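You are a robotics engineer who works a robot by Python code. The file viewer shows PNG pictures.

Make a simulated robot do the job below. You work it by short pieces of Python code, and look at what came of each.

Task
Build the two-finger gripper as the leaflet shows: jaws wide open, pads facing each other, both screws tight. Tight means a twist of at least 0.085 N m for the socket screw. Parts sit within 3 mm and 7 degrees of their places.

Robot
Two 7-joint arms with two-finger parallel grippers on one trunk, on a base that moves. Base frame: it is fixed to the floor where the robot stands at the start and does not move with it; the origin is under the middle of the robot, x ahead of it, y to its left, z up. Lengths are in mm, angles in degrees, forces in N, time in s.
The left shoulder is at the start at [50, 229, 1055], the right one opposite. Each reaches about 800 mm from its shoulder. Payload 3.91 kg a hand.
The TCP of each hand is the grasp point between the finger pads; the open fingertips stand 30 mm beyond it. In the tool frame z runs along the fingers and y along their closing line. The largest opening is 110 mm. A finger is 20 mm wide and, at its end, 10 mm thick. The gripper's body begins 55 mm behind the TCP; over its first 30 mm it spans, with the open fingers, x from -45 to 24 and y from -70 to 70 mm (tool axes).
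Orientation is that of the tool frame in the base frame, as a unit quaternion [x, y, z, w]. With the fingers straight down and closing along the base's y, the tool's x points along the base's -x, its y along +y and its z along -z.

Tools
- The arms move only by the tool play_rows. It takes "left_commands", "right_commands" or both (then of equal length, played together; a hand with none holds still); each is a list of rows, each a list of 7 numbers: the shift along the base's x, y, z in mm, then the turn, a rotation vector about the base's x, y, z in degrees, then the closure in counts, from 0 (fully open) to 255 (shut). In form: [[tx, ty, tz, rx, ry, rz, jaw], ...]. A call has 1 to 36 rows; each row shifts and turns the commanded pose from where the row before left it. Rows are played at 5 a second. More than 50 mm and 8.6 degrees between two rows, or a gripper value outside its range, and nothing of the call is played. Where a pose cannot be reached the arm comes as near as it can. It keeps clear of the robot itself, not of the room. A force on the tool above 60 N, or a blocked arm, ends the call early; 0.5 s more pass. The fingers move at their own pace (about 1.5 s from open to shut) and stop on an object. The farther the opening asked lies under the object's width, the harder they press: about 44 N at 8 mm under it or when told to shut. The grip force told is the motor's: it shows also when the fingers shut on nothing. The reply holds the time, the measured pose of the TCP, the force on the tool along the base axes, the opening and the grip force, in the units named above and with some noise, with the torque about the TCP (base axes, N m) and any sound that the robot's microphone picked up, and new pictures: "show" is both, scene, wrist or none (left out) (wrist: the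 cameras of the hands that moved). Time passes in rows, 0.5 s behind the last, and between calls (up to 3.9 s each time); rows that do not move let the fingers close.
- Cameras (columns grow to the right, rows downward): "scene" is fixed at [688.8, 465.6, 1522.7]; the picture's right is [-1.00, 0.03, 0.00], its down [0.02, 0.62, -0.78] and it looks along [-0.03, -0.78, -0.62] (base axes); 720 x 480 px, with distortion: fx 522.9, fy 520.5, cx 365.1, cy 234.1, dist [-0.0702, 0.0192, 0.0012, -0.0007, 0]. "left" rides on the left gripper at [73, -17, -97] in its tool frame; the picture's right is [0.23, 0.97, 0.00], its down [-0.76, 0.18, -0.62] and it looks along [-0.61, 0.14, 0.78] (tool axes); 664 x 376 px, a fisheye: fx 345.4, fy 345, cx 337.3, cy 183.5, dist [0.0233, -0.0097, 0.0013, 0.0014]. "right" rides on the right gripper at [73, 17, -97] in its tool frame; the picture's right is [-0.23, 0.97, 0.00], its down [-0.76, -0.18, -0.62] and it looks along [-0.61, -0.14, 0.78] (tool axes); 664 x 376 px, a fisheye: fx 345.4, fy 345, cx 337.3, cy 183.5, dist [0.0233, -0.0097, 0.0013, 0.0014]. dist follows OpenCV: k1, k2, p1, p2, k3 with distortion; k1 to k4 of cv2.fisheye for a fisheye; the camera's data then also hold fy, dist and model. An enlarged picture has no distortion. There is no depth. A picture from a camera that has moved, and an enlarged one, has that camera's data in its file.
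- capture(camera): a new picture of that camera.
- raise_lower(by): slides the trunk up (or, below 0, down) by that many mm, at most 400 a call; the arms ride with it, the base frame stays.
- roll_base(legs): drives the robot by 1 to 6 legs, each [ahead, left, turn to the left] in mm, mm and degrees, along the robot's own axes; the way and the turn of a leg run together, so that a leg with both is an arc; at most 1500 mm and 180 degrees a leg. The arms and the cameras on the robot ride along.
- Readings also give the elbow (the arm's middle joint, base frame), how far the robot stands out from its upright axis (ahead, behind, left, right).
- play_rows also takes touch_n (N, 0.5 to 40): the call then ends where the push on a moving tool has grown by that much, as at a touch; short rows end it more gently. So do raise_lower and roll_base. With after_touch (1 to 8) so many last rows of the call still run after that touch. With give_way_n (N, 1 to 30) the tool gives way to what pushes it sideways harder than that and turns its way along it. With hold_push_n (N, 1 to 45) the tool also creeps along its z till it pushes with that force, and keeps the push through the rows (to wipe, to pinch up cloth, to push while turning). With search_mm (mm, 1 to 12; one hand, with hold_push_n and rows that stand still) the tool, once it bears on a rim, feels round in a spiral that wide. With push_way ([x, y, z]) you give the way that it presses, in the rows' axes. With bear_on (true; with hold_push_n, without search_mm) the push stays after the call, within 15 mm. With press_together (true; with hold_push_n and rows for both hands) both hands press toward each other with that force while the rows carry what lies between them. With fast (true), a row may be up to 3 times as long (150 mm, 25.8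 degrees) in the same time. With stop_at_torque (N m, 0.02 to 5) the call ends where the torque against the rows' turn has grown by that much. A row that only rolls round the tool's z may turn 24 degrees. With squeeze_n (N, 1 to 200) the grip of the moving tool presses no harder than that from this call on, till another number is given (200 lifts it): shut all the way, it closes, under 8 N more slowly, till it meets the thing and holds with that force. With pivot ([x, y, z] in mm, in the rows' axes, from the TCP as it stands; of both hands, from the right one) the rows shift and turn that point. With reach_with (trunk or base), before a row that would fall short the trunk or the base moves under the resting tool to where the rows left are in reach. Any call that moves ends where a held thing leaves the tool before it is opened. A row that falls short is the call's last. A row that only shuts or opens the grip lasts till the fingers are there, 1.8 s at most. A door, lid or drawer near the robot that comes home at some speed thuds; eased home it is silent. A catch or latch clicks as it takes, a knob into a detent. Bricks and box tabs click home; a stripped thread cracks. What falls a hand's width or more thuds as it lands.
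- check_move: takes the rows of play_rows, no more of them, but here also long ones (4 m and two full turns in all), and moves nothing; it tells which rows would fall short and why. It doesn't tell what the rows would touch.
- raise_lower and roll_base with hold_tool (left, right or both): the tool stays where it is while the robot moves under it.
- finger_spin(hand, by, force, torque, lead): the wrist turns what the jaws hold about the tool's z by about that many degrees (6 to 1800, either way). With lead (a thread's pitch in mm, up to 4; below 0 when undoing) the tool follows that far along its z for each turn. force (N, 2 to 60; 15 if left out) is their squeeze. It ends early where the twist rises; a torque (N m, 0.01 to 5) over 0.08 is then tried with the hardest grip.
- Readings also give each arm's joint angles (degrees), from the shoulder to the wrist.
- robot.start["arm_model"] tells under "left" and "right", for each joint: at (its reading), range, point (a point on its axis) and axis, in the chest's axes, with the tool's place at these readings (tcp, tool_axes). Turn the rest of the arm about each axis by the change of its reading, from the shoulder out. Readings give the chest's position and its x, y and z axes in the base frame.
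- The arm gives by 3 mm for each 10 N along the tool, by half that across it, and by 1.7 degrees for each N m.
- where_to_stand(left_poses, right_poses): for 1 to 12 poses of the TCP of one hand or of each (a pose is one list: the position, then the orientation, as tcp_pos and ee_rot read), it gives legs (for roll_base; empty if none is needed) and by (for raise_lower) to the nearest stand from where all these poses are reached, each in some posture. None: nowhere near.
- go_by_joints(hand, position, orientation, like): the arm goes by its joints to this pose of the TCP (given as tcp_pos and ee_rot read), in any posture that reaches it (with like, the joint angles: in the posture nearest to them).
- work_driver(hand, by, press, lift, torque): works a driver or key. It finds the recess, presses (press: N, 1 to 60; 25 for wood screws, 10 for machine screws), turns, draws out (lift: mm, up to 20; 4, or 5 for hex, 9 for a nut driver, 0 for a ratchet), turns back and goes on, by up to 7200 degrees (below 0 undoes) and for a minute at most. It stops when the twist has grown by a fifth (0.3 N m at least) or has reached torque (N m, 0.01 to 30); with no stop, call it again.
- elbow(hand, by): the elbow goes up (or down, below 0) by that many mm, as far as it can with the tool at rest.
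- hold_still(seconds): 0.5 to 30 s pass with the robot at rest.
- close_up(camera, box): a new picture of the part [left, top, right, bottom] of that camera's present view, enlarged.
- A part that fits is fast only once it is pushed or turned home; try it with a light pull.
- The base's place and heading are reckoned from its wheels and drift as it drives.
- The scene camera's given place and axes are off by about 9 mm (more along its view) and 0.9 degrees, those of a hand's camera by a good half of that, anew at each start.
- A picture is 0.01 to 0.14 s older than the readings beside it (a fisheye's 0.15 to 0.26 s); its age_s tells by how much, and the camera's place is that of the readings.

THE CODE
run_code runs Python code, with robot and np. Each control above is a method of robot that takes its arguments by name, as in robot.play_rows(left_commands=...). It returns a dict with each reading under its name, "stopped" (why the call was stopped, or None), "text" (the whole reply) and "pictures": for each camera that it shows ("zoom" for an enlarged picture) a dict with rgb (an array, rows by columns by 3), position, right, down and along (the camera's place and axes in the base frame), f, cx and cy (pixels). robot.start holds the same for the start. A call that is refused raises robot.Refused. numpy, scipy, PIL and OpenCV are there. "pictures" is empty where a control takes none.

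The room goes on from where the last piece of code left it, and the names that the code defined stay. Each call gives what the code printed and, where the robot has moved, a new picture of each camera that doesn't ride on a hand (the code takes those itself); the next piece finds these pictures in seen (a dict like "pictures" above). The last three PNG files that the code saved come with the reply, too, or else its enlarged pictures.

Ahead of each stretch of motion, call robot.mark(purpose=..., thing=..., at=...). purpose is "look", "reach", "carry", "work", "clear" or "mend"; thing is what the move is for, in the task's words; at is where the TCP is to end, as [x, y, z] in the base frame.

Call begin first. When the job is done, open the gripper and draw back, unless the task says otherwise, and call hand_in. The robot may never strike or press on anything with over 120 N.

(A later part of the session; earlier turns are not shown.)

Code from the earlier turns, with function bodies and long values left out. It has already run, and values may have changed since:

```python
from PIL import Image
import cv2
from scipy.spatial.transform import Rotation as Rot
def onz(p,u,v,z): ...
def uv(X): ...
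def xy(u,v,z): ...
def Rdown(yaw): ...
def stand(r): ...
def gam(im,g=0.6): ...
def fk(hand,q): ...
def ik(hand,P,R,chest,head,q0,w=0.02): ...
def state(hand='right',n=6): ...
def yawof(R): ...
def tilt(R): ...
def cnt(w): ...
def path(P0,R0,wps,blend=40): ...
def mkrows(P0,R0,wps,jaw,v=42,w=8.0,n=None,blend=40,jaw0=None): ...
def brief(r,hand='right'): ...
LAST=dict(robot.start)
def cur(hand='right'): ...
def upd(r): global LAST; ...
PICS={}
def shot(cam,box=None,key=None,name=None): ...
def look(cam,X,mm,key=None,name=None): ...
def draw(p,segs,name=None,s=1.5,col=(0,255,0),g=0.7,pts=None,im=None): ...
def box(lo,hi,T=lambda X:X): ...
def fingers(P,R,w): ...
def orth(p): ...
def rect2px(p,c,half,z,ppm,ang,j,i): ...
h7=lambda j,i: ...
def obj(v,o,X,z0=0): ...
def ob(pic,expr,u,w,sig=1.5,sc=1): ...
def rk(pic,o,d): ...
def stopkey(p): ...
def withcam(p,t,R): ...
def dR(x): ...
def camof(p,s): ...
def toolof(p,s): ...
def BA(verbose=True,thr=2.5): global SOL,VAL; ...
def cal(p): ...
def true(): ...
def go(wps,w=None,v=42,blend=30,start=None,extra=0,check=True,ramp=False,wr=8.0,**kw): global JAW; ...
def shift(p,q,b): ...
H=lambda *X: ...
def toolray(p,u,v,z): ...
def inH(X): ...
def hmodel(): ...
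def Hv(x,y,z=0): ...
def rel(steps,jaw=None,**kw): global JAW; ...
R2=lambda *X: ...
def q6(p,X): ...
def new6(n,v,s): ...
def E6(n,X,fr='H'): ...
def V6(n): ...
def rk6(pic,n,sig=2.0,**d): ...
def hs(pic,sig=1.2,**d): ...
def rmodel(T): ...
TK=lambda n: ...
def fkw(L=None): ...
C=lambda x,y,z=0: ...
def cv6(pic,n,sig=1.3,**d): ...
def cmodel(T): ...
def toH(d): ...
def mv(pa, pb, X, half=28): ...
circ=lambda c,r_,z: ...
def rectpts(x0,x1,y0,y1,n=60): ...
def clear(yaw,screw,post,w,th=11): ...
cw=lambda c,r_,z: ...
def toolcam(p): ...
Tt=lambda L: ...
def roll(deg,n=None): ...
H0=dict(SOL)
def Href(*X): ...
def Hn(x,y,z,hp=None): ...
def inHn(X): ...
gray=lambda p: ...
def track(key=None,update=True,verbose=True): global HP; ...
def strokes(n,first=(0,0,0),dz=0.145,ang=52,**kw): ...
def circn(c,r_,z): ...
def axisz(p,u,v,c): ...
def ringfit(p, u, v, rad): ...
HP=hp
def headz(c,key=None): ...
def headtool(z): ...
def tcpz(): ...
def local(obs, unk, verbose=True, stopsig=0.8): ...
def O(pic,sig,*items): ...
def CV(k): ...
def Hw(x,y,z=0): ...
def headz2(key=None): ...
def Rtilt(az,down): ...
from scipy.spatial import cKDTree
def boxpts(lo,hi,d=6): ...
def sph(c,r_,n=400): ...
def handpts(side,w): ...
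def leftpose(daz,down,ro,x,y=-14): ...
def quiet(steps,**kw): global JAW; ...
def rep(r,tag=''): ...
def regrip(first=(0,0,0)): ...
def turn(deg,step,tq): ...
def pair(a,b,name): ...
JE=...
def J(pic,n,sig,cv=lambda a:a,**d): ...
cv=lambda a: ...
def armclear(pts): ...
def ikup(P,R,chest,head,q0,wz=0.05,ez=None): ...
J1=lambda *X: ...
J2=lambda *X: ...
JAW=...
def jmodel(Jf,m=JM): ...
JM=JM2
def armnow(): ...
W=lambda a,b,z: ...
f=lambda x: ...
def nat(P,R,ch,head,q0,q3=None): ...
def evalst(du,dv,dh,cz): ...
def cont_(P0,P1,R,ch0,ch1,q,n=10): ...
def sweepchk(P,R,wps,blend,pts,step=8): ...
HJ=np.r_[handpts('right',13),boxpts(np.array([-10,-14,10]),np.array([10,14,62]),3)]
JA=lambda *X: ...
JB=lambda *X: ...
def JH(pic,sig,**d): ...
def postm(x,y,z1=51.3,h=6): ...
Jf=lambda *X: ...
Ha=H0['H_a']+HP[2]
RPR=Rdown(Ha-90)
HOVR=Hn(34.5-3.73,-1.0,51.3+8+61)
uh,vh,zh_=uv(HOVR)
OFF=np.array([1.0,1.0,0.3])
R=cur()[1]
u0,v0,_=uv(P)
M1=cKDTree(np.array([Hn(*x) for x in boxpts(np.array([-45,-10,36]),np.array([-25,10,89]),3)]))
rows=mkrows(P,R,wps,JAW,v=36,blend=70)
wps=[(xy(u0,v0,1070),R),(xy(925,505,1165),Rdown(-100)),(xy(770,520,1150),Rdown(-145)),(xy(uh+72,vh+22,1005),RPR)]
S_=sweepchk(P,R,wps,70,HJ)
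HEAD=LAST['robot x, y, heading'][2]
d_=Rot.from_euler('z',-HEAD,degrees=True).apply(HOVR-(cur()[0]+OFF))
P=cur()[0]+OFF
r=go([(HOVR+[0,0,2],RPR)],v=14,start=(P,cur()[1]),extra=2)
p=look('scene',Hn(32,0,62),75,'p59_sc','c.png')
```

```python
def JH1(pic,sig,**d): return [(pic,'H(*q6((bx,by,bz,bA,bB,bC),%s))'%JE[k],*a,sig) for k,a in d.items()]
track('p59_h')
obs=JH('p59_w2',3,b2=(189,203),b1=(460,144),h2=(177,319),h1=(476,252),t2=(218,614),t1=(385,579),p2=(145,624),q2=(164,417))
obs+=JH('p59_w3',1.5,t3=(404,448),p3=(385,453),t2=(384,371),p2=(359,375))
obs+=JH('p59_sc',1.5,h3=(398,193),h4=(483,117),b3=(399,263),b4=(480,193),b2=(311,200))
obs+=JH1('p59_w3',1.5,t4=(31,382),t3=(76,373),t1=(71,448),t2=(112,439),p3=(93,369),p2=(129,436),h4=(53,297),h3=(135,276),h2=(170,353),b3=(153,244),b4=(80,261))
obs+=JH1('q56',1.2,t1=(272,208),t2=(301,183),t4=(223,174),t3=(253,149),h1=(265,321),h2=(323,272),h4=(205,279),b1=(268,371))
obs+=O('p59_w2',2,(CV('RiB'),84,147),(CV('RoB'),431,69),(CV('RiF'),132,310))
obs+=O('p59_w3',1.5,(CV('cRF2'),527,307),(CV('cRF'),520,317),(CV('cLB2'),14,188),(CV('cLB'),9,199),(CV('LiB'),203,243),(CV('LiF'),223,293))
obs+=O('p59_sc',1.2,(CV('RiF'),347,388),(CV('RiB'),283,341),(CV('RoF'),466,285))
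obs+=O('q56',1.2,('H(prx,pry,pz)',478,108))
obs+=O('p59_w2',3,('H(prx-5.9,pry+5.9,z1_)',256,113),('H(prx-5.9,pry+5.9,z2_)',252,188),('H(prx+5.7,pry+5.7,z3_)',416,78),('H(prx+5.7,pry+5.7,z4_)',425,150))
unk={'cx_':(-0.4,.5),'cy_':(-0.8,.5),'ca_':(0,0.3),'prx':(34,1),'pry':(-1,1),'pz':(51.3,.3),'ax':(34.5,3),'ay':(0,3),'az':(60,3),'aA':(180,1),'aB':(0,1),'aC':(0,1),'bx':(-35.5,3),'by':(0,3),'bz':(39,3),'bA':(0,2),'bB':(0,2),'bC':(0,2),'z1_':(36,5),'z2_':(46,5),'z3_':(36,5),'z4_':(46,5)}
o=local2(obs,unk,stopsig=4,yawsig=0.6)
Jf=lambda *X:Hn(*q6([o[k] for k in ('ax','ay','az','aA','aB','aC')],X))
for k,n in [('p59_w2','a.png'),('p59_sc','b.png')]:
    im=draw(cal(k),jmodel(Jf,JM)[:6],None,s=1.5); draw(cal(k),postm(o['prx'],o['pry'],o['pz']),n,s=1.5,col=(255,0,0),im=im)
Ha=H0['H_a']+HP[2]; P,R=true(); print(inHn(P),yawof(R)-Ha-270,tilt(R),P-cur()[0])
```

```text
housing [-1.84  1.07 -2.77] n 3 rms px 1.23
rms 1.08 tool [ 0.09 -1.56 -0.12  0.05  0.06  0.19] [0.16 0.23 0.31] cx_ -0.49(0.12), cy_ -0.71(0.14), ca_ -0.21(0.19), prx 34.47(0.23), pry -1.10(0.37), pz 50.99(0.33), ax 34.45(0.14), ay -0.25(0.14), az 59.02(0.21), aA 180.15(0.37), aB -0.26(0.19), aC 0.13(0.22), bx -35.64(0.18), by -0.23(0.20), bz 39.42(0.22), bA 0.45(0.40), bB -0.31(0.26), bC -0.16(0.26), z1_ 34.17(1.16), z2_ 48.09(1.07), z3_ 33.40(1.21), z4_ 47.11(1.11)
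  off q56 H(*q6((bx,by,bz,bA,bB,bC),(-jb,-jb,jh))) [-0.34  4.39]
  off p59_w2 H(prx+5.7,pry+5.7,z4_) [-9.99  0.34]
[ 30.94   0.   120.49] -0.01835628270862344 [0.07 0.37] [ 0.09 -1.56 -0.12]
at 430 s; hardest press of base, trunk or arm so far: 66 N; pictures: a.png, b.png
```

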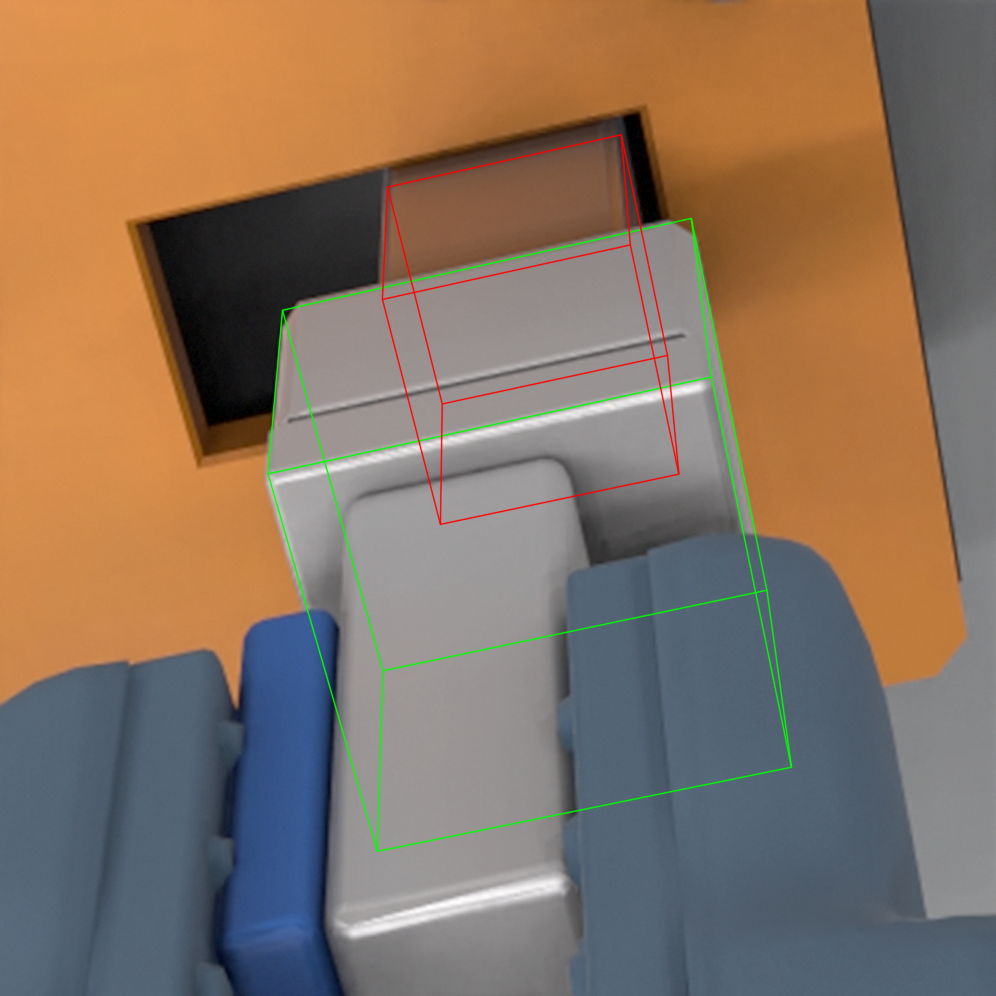

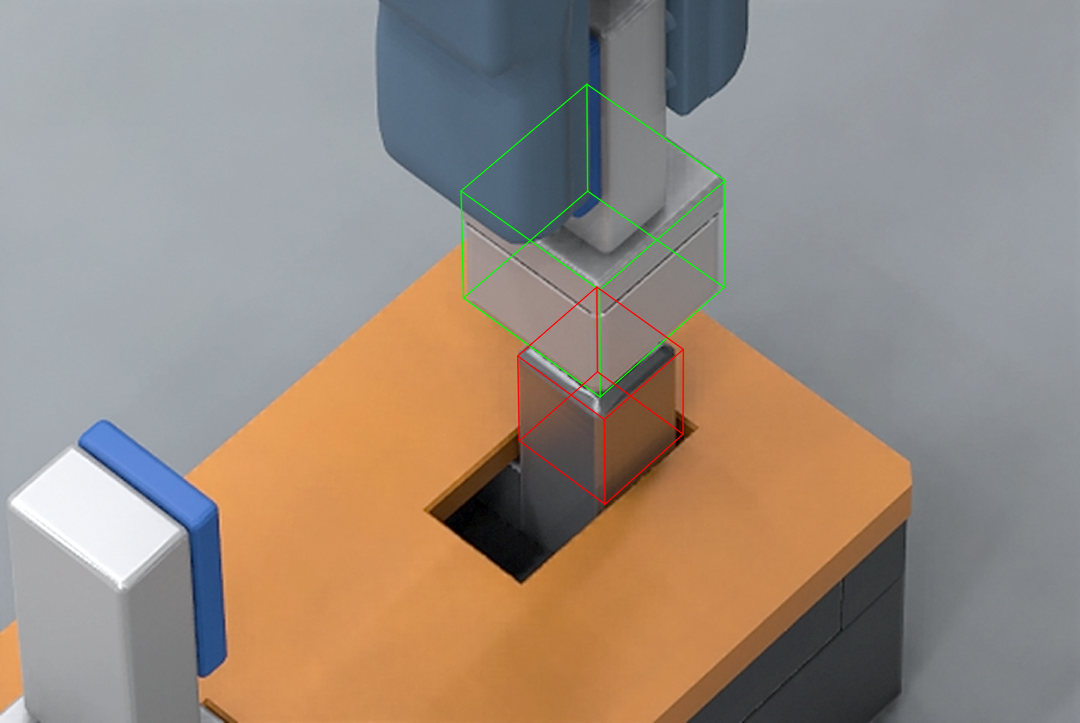

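```python
d=Hw(0.0,-0.45,0); Z0=cur()[0][2]; Zj0=o['az']; PJ0=fkw()
r=rel([(*(d[:2]*0.6),-2),(*(d[:2]*0.4),-2),(0,0,-1.5),(0,0,-1.5)]+[(0,0,-1.5)]*2+[(0,0,-2)]*7,touch_n=5)
print('jaw bottom z',Zj0+cur()[0][2]-Z0, Rot.from_euler('z',-Ha,degrees=True).apply(fkw()-PJ0))
p=look('scene',Hn(25,0,56),85,'p60_sc','b.png'); p=shot('right',[300,85,380,165],'p60_w'); Image.fromarray(gam(np.asarray(p['rgb']),0.7)).save('a.png')
```

```text
t 433.7 stop stopped in row 13 (right hand): the force on the tool changed by as much as was asked; the commanded pose now lies on the row's line, as far along as the tool got P [678.1, -22.9, 951.5] yaw 135.84 tilt [0.19 0.17] F [-0.2, -0.6, -0.7] M [-0.02, 0.0, 0.0] w 11.9 gf 44.1 q [38.1, 87.0, -69.2, 132.0, -113.8, 69.0, 132.7] elbow [ 692.  195. 1255.]
   > right joints allow a turn about the tool's z of: [40.0, -300.0]
   > heard: snap
   > hardest press of base, trunk or arm so far: 66 N
   > stops so far: 1
   > stopped in row 13 (right hand): the force on the tool changed by as much as was asked; the commanded pose now lies on the row's line, as far along as the tool got
jaw bottom z 39.616705639267934 [  0.8   -0.4  -20.28]
at 434 s; hardest press of base, trunk or arm so far: 66 N; pictures: scene, b.png, a.png
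```

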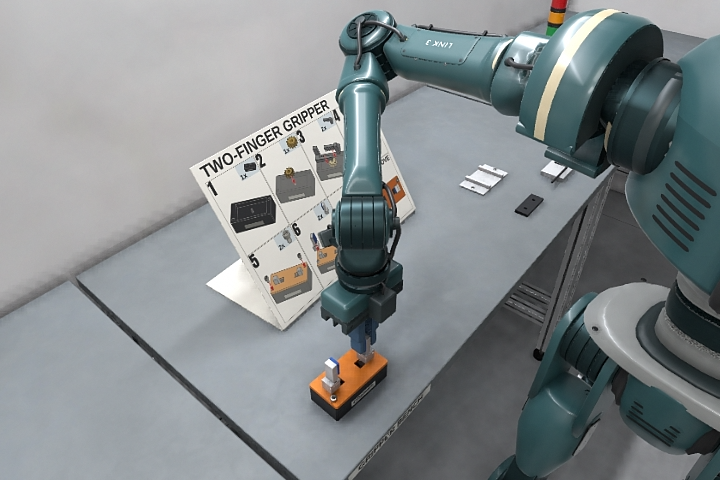

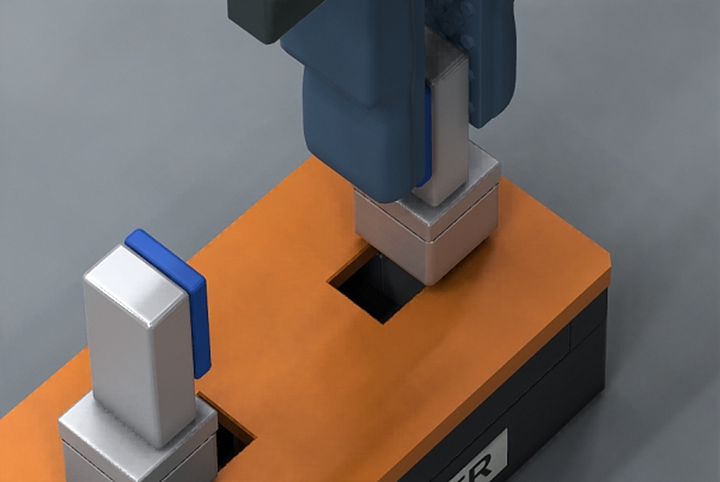

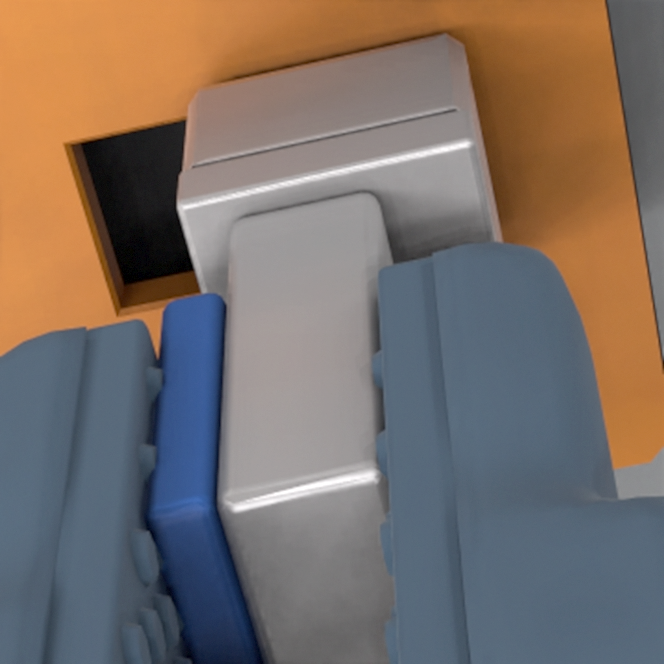

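```python
robot.mark(purpose='work',thing='second jaw (slide wide open, light pull)',at=[float(x) for x in cur()[0]+Hw(2.1,0,1.3)])
PJ1=fkw(); d=Hw(0.7,0,0)
r=rel([d,d,d,(0,0,0),(0,0,0.7),(0,0,0.7),(0,0,0),(0,0,0),(0,0,0),(0,0,0)]); print(LAST.get('right_mean force'),Rot.from_euler('z',-Ha,degrees=True).apply(fkw()-PJ1))
p=shot('right',[300,85,380,165],'p61_w'); Image.fromarray(gam(np.asarray(p['rgb']),0.7)).save('a.png')
p=look('scene',Hn(25,0,56),85,'p61_sc','b.png');  p=track('p61_h',update=False)
```

```text
t 435.7 stop None P [677.2, -24.8, 951.2] yaw 135.84 tilt [0.02 0.36] F [0.0, 0.3, -1.9] M [0.01, -0.02, -0.01] w 11.9 gf 43.9 q [38.0, 87.4, -69.2, 132.3, -113.7, 68.7, 132.6] elbow [ 691.  197. 1258.]
   > right joints allow a turn about the tool's z of: [40.0, -300.0]
   > hardest press of base, trunk or arm so far: 66 N
   > stops so far: 1
[0.41, 0.87, -2.42] [1.35 0.08 0.76]
housing [-0.93  1.46 -2.62] n 3 rms px 0.5
at 436 s; hardest press of base, trunk or arm so far: 66 N; pictures: scene, a.png, b.png
```

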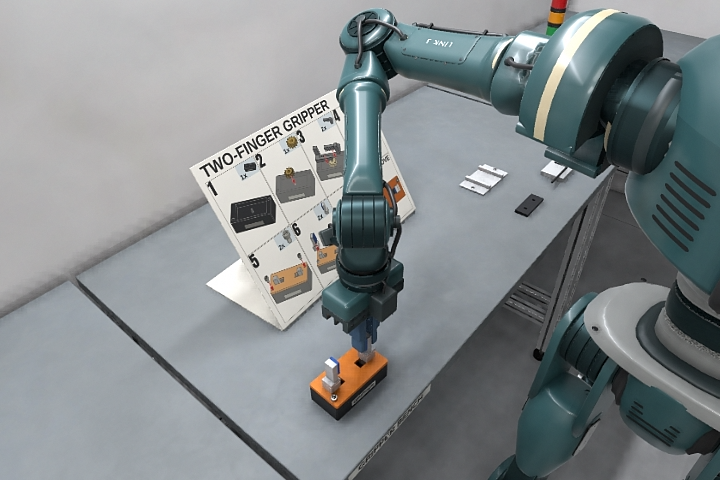

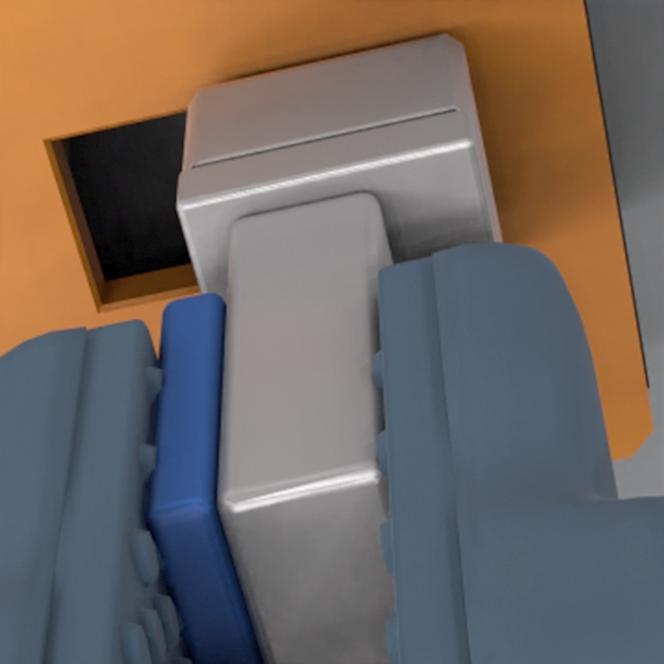

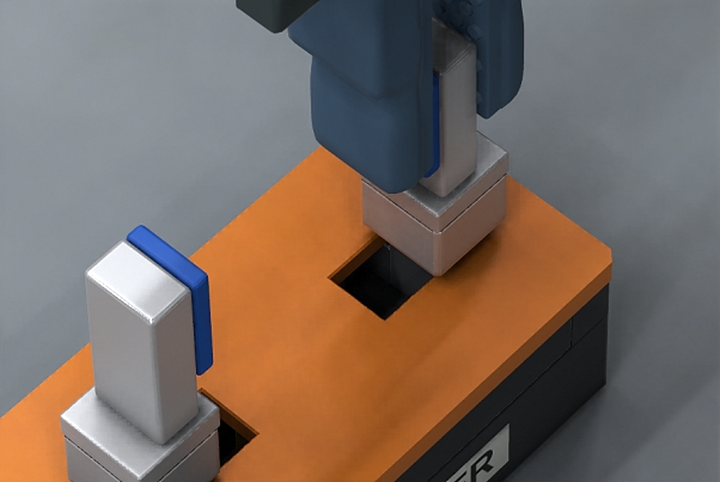

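```python
END=xy(uh+45,vh+30,1075)
robot.mark(purpose='clear',thing='second jaw',at=[float(x) for x in END])
r=rel([(0,0,-0.8),(0,0,0,0,0,0,cnt(30))])
assert LAST['right_gripper_width']>26
P,R=cur()
r=go([(P+[0,0,60],R),(END,R)],v=30,blend=25,start=(P,R),extra=2)
track('p62_h')
p=look('scene',Hn(0,0,48),125,'p62_sc','b.png')
p=look('right',Hn(0,0,50),150,'p62_w'); Image.fromarray(gam(np.asarray(p['rgb']),0.7)).save('a.png')
p=look('scene',xy(745,170,945),170,'p62_leaf','c.png')
```

```text
t 436.4 stop None P [677.3, -24.7, 951.3] yaw 135.84 tilt [0.02 0.36] F [0.2, 0.3, 1.1] M [0.0, -0.01, 0.01] w 30.3 gf 0.0 q [38.0, 87.4, -69.2, 132.2, -113.6, 68.7, 132.6] elbow [ 691.  197. 1258.]
   > right joints allow a turn about the tool's z of: [40.0, -300.0]
   > hardest press of base, trunk or arm so far: 66 N
   > stops so far: 1
t 438.3 stop None P [730.3, -27.5, 1075.5] yaw 135.95 tilt [0.02 0.36] F [-0.3, -0.5, 0.2] M [0.0, 0.0, 0.02] w 30.3 gf 0.2 q [50.1, 92.9, -54.0, 128.5, -90.9, 85.6, 120.0] elbow [ 689.  179. 1288.]
   > right joints allow a turn about the tool's z of: [50.0, -290.0]
   > hardest press of base, trunk or arm so far: 66 N
   > stops so far: 1
housing [-0.92  1.46 -2.64] n 3 rms px 0.53
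at 438 s; hardest press of base, trunk or arm so far: 66 N; pictures: scene, b.png, a.png, c.png
```

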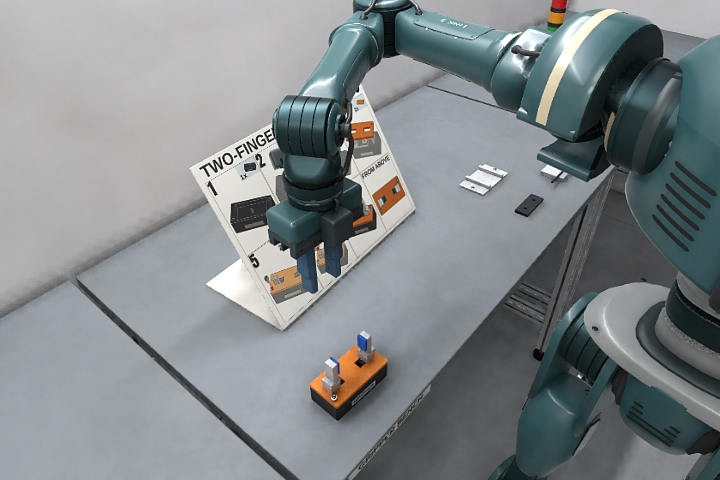

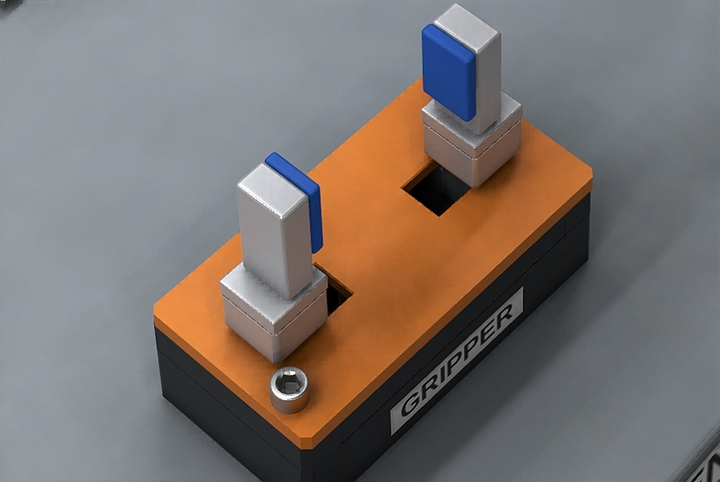

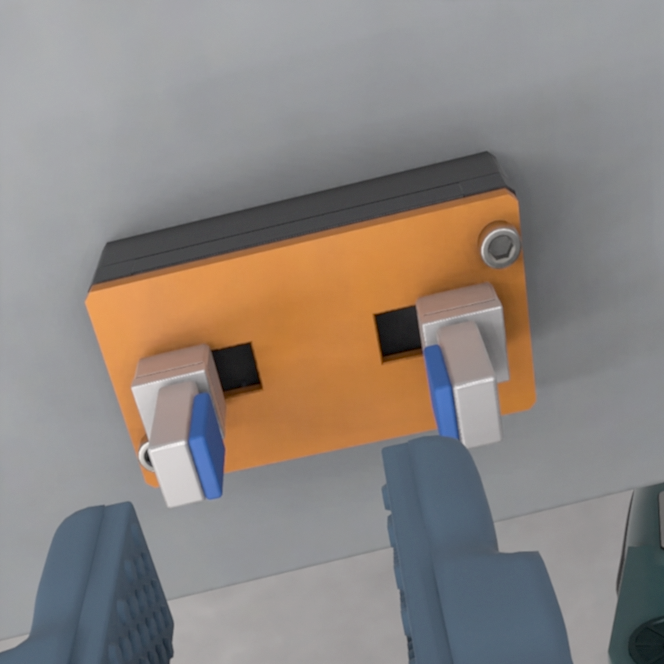

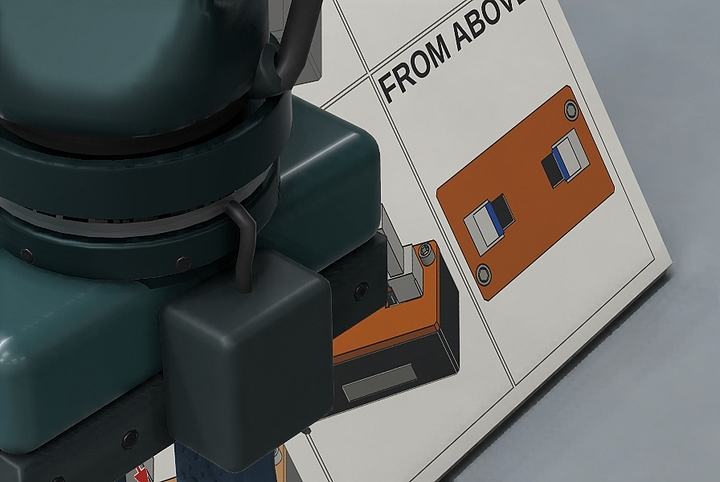

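```python
obs=JH1('p62_sc',1.2,t1=(282,218),t2=(308,195),t4=(236,184),t3=(264,162),h1=(275,321),h2=(329,275),h4=(219,281),b1=(278,364))
obs+=JH('p62_sc',1.2,t4=(502,34),t3=(477,52),t1=(457,2),p3=(470,62),p2=(422,28),h3=(474,148),h4=(523,105),h2=(422,110),b3=(474,190),b4=(522,149))
obs+=JH1('p62_w',1.5,t4=(147,450),t1=(169,508),t2=(204,501),p2=(223,496),h4=(131,387),h3=(205,367),b3=(208,343),b4=(137,361))
obs+=JH('p62_w',1.5,t1=(496,376),t2=(454,386),t4=(502,440),t3=(464,449),h1=(503,305),h2=(421,323),h4=(509,379),b1=(492,281),b2=(417,298))
obs+=O('p62_w',1.5,(CV('RiB'),373,314),(CV('RiF'),381,364),(CV('LiB'),251,341),(CV('LiF'),263,389),(CV('cRF2'),537,401),(CV('cRF'),531,409),(CV('cLB2'),89,293),(CV('cLB'),85,302))
obs+=O('p62_sc',1.2,(CV('RiF'),439,216),(CV('RiB'),400,187),(CV('LiF'),354,295))
unk={'cx_':(-0.45,.3),'cy_':(-0.75,.3),'ca_':(0,0.3),'ax':(35.5,3),'ay':(0,3),'az':(39,3),'aA':(180,3),'aB':(0,3),'aC':(0,3),'bx':(-35.5,3),'by':(0,3),'bz':(39,3),'bA':(0,3),'bB':(0,3),'bC':(0,3)}
o=local2(obs,unk,stopsig=4,yawsig=0.6)
p=shot('scene',[372,172,404,218],'p62_top')
q_=shot('scene',None,'p62_all')
a=gam(np.asarray(robot.start['pictures']['scene']['rgb']),0.8); b=gam(np.asarray(q_['rgb']),0.8)
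Image.fromarray(np.hstack([a,b])).save('a.png')
# leaflet's top view, rectified by the cover's four corners
src_=np.float32([[486,302],[617,191],[569,83],[435,192]]); dst_=np.float32([[60,394],[708,394],[708,60],[60,60]])
Image.fromarray(cv2.warpPerspective(gam(np.asarray(PICS['p62_leaf']['rgb']),0.7),cv2.getPerspectiveTransform(src_,dst_),(768,454),flags=cv2.INTER_CUBIC)).save('b.png')
```

```text
rms 0.74 tool [ 0.7  -1.2  -0.42  0.01  0.02  0.18] [0.34 0.39 0.47] cx_ -0.59(0.15), cy_ -0.82(0.16), ca_ -0.05(0.21), ax 35.50(0.21), ay -0.87(0.21), az 39.21(0.28), aA 179.55(0.47), aB -0.46(0.24), aC -0.06(0.25), bx -35.98(0.20), by -0.26(0.23), bz 39.71(0.27), bA 1.13(0.48), bB -0.06(0.27), bC 0.07(0.30)
at 438 s; hardest press of base, trunk or arm so far: 66 N; pictures: a.png, b.png
```

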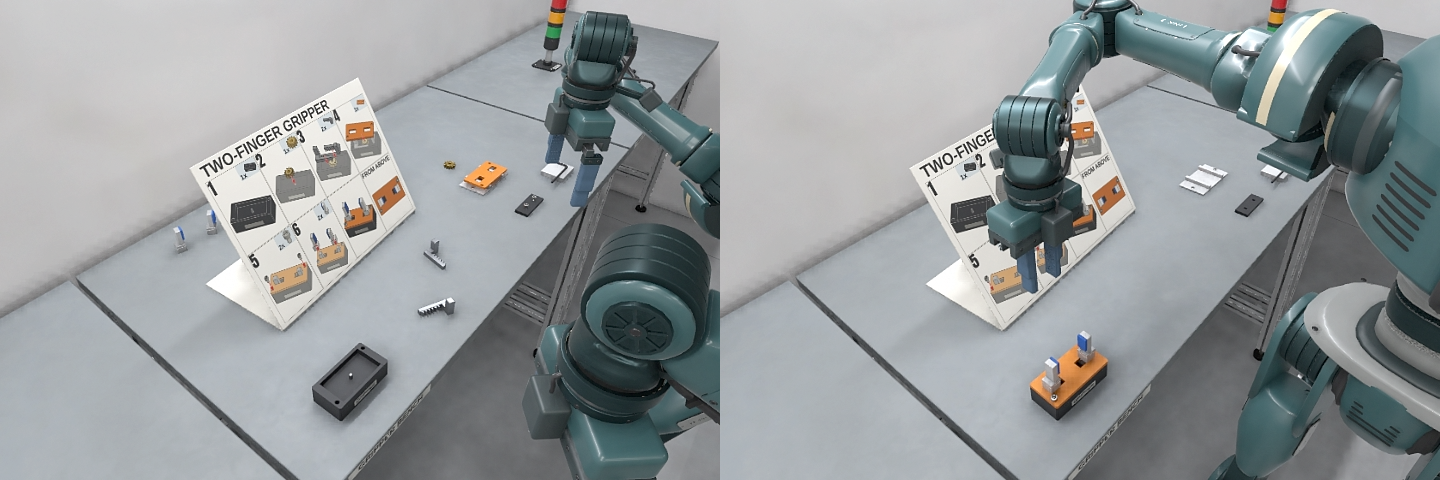

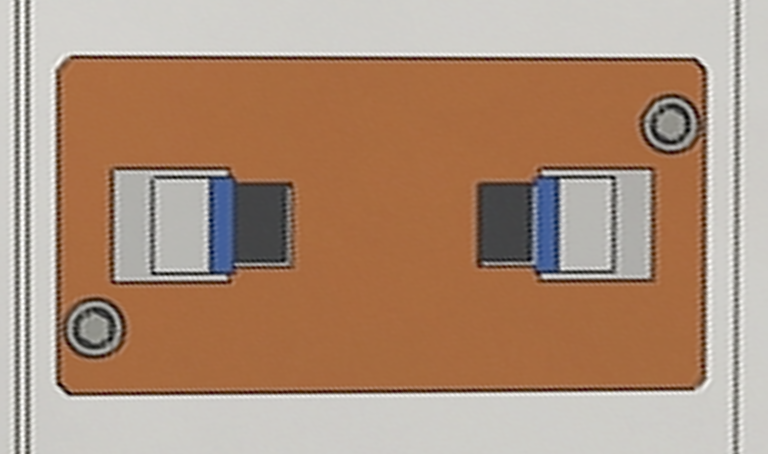

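```python
robot.mark(purpose='clear',thing='finished gripper',at=[float(x) for x in cur()[0]])
r=upd(robot.play_rows(left_commands=[[0,0,0,0,0,0,0]],right_commands=[[0,0,0,0,0,0,0]]))
print(r['stopped'],r['left_gripper_width'],r['right_gripper_width'])
p=look('scene',Hn(0,0,48),135,'p63_sc','b.png')
```

```text
None 110.2 109.7
at 440 s; hardest press of base, trunk or arm so far: 66 N; pictures: scene, b.png
```

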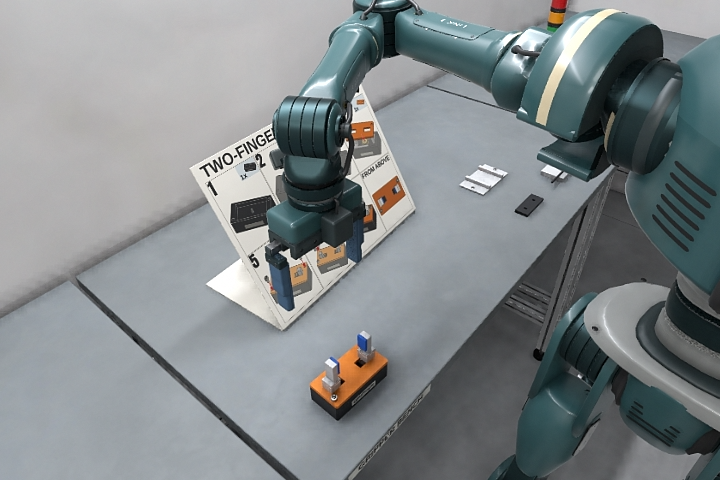

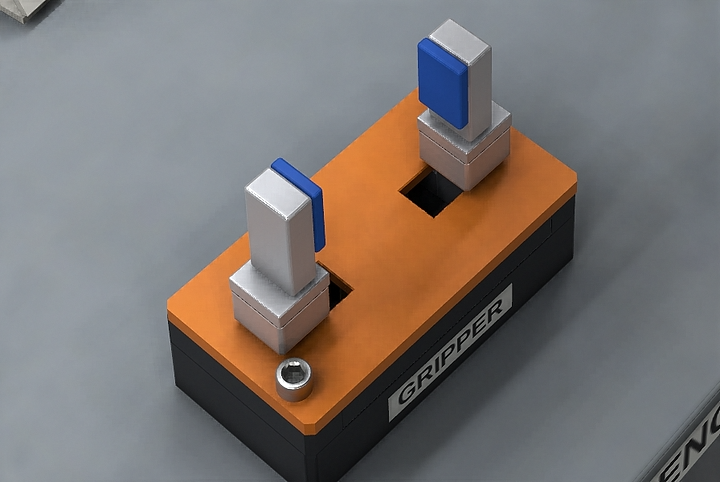

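Request:
hand_in()

```text
Handed in.
```

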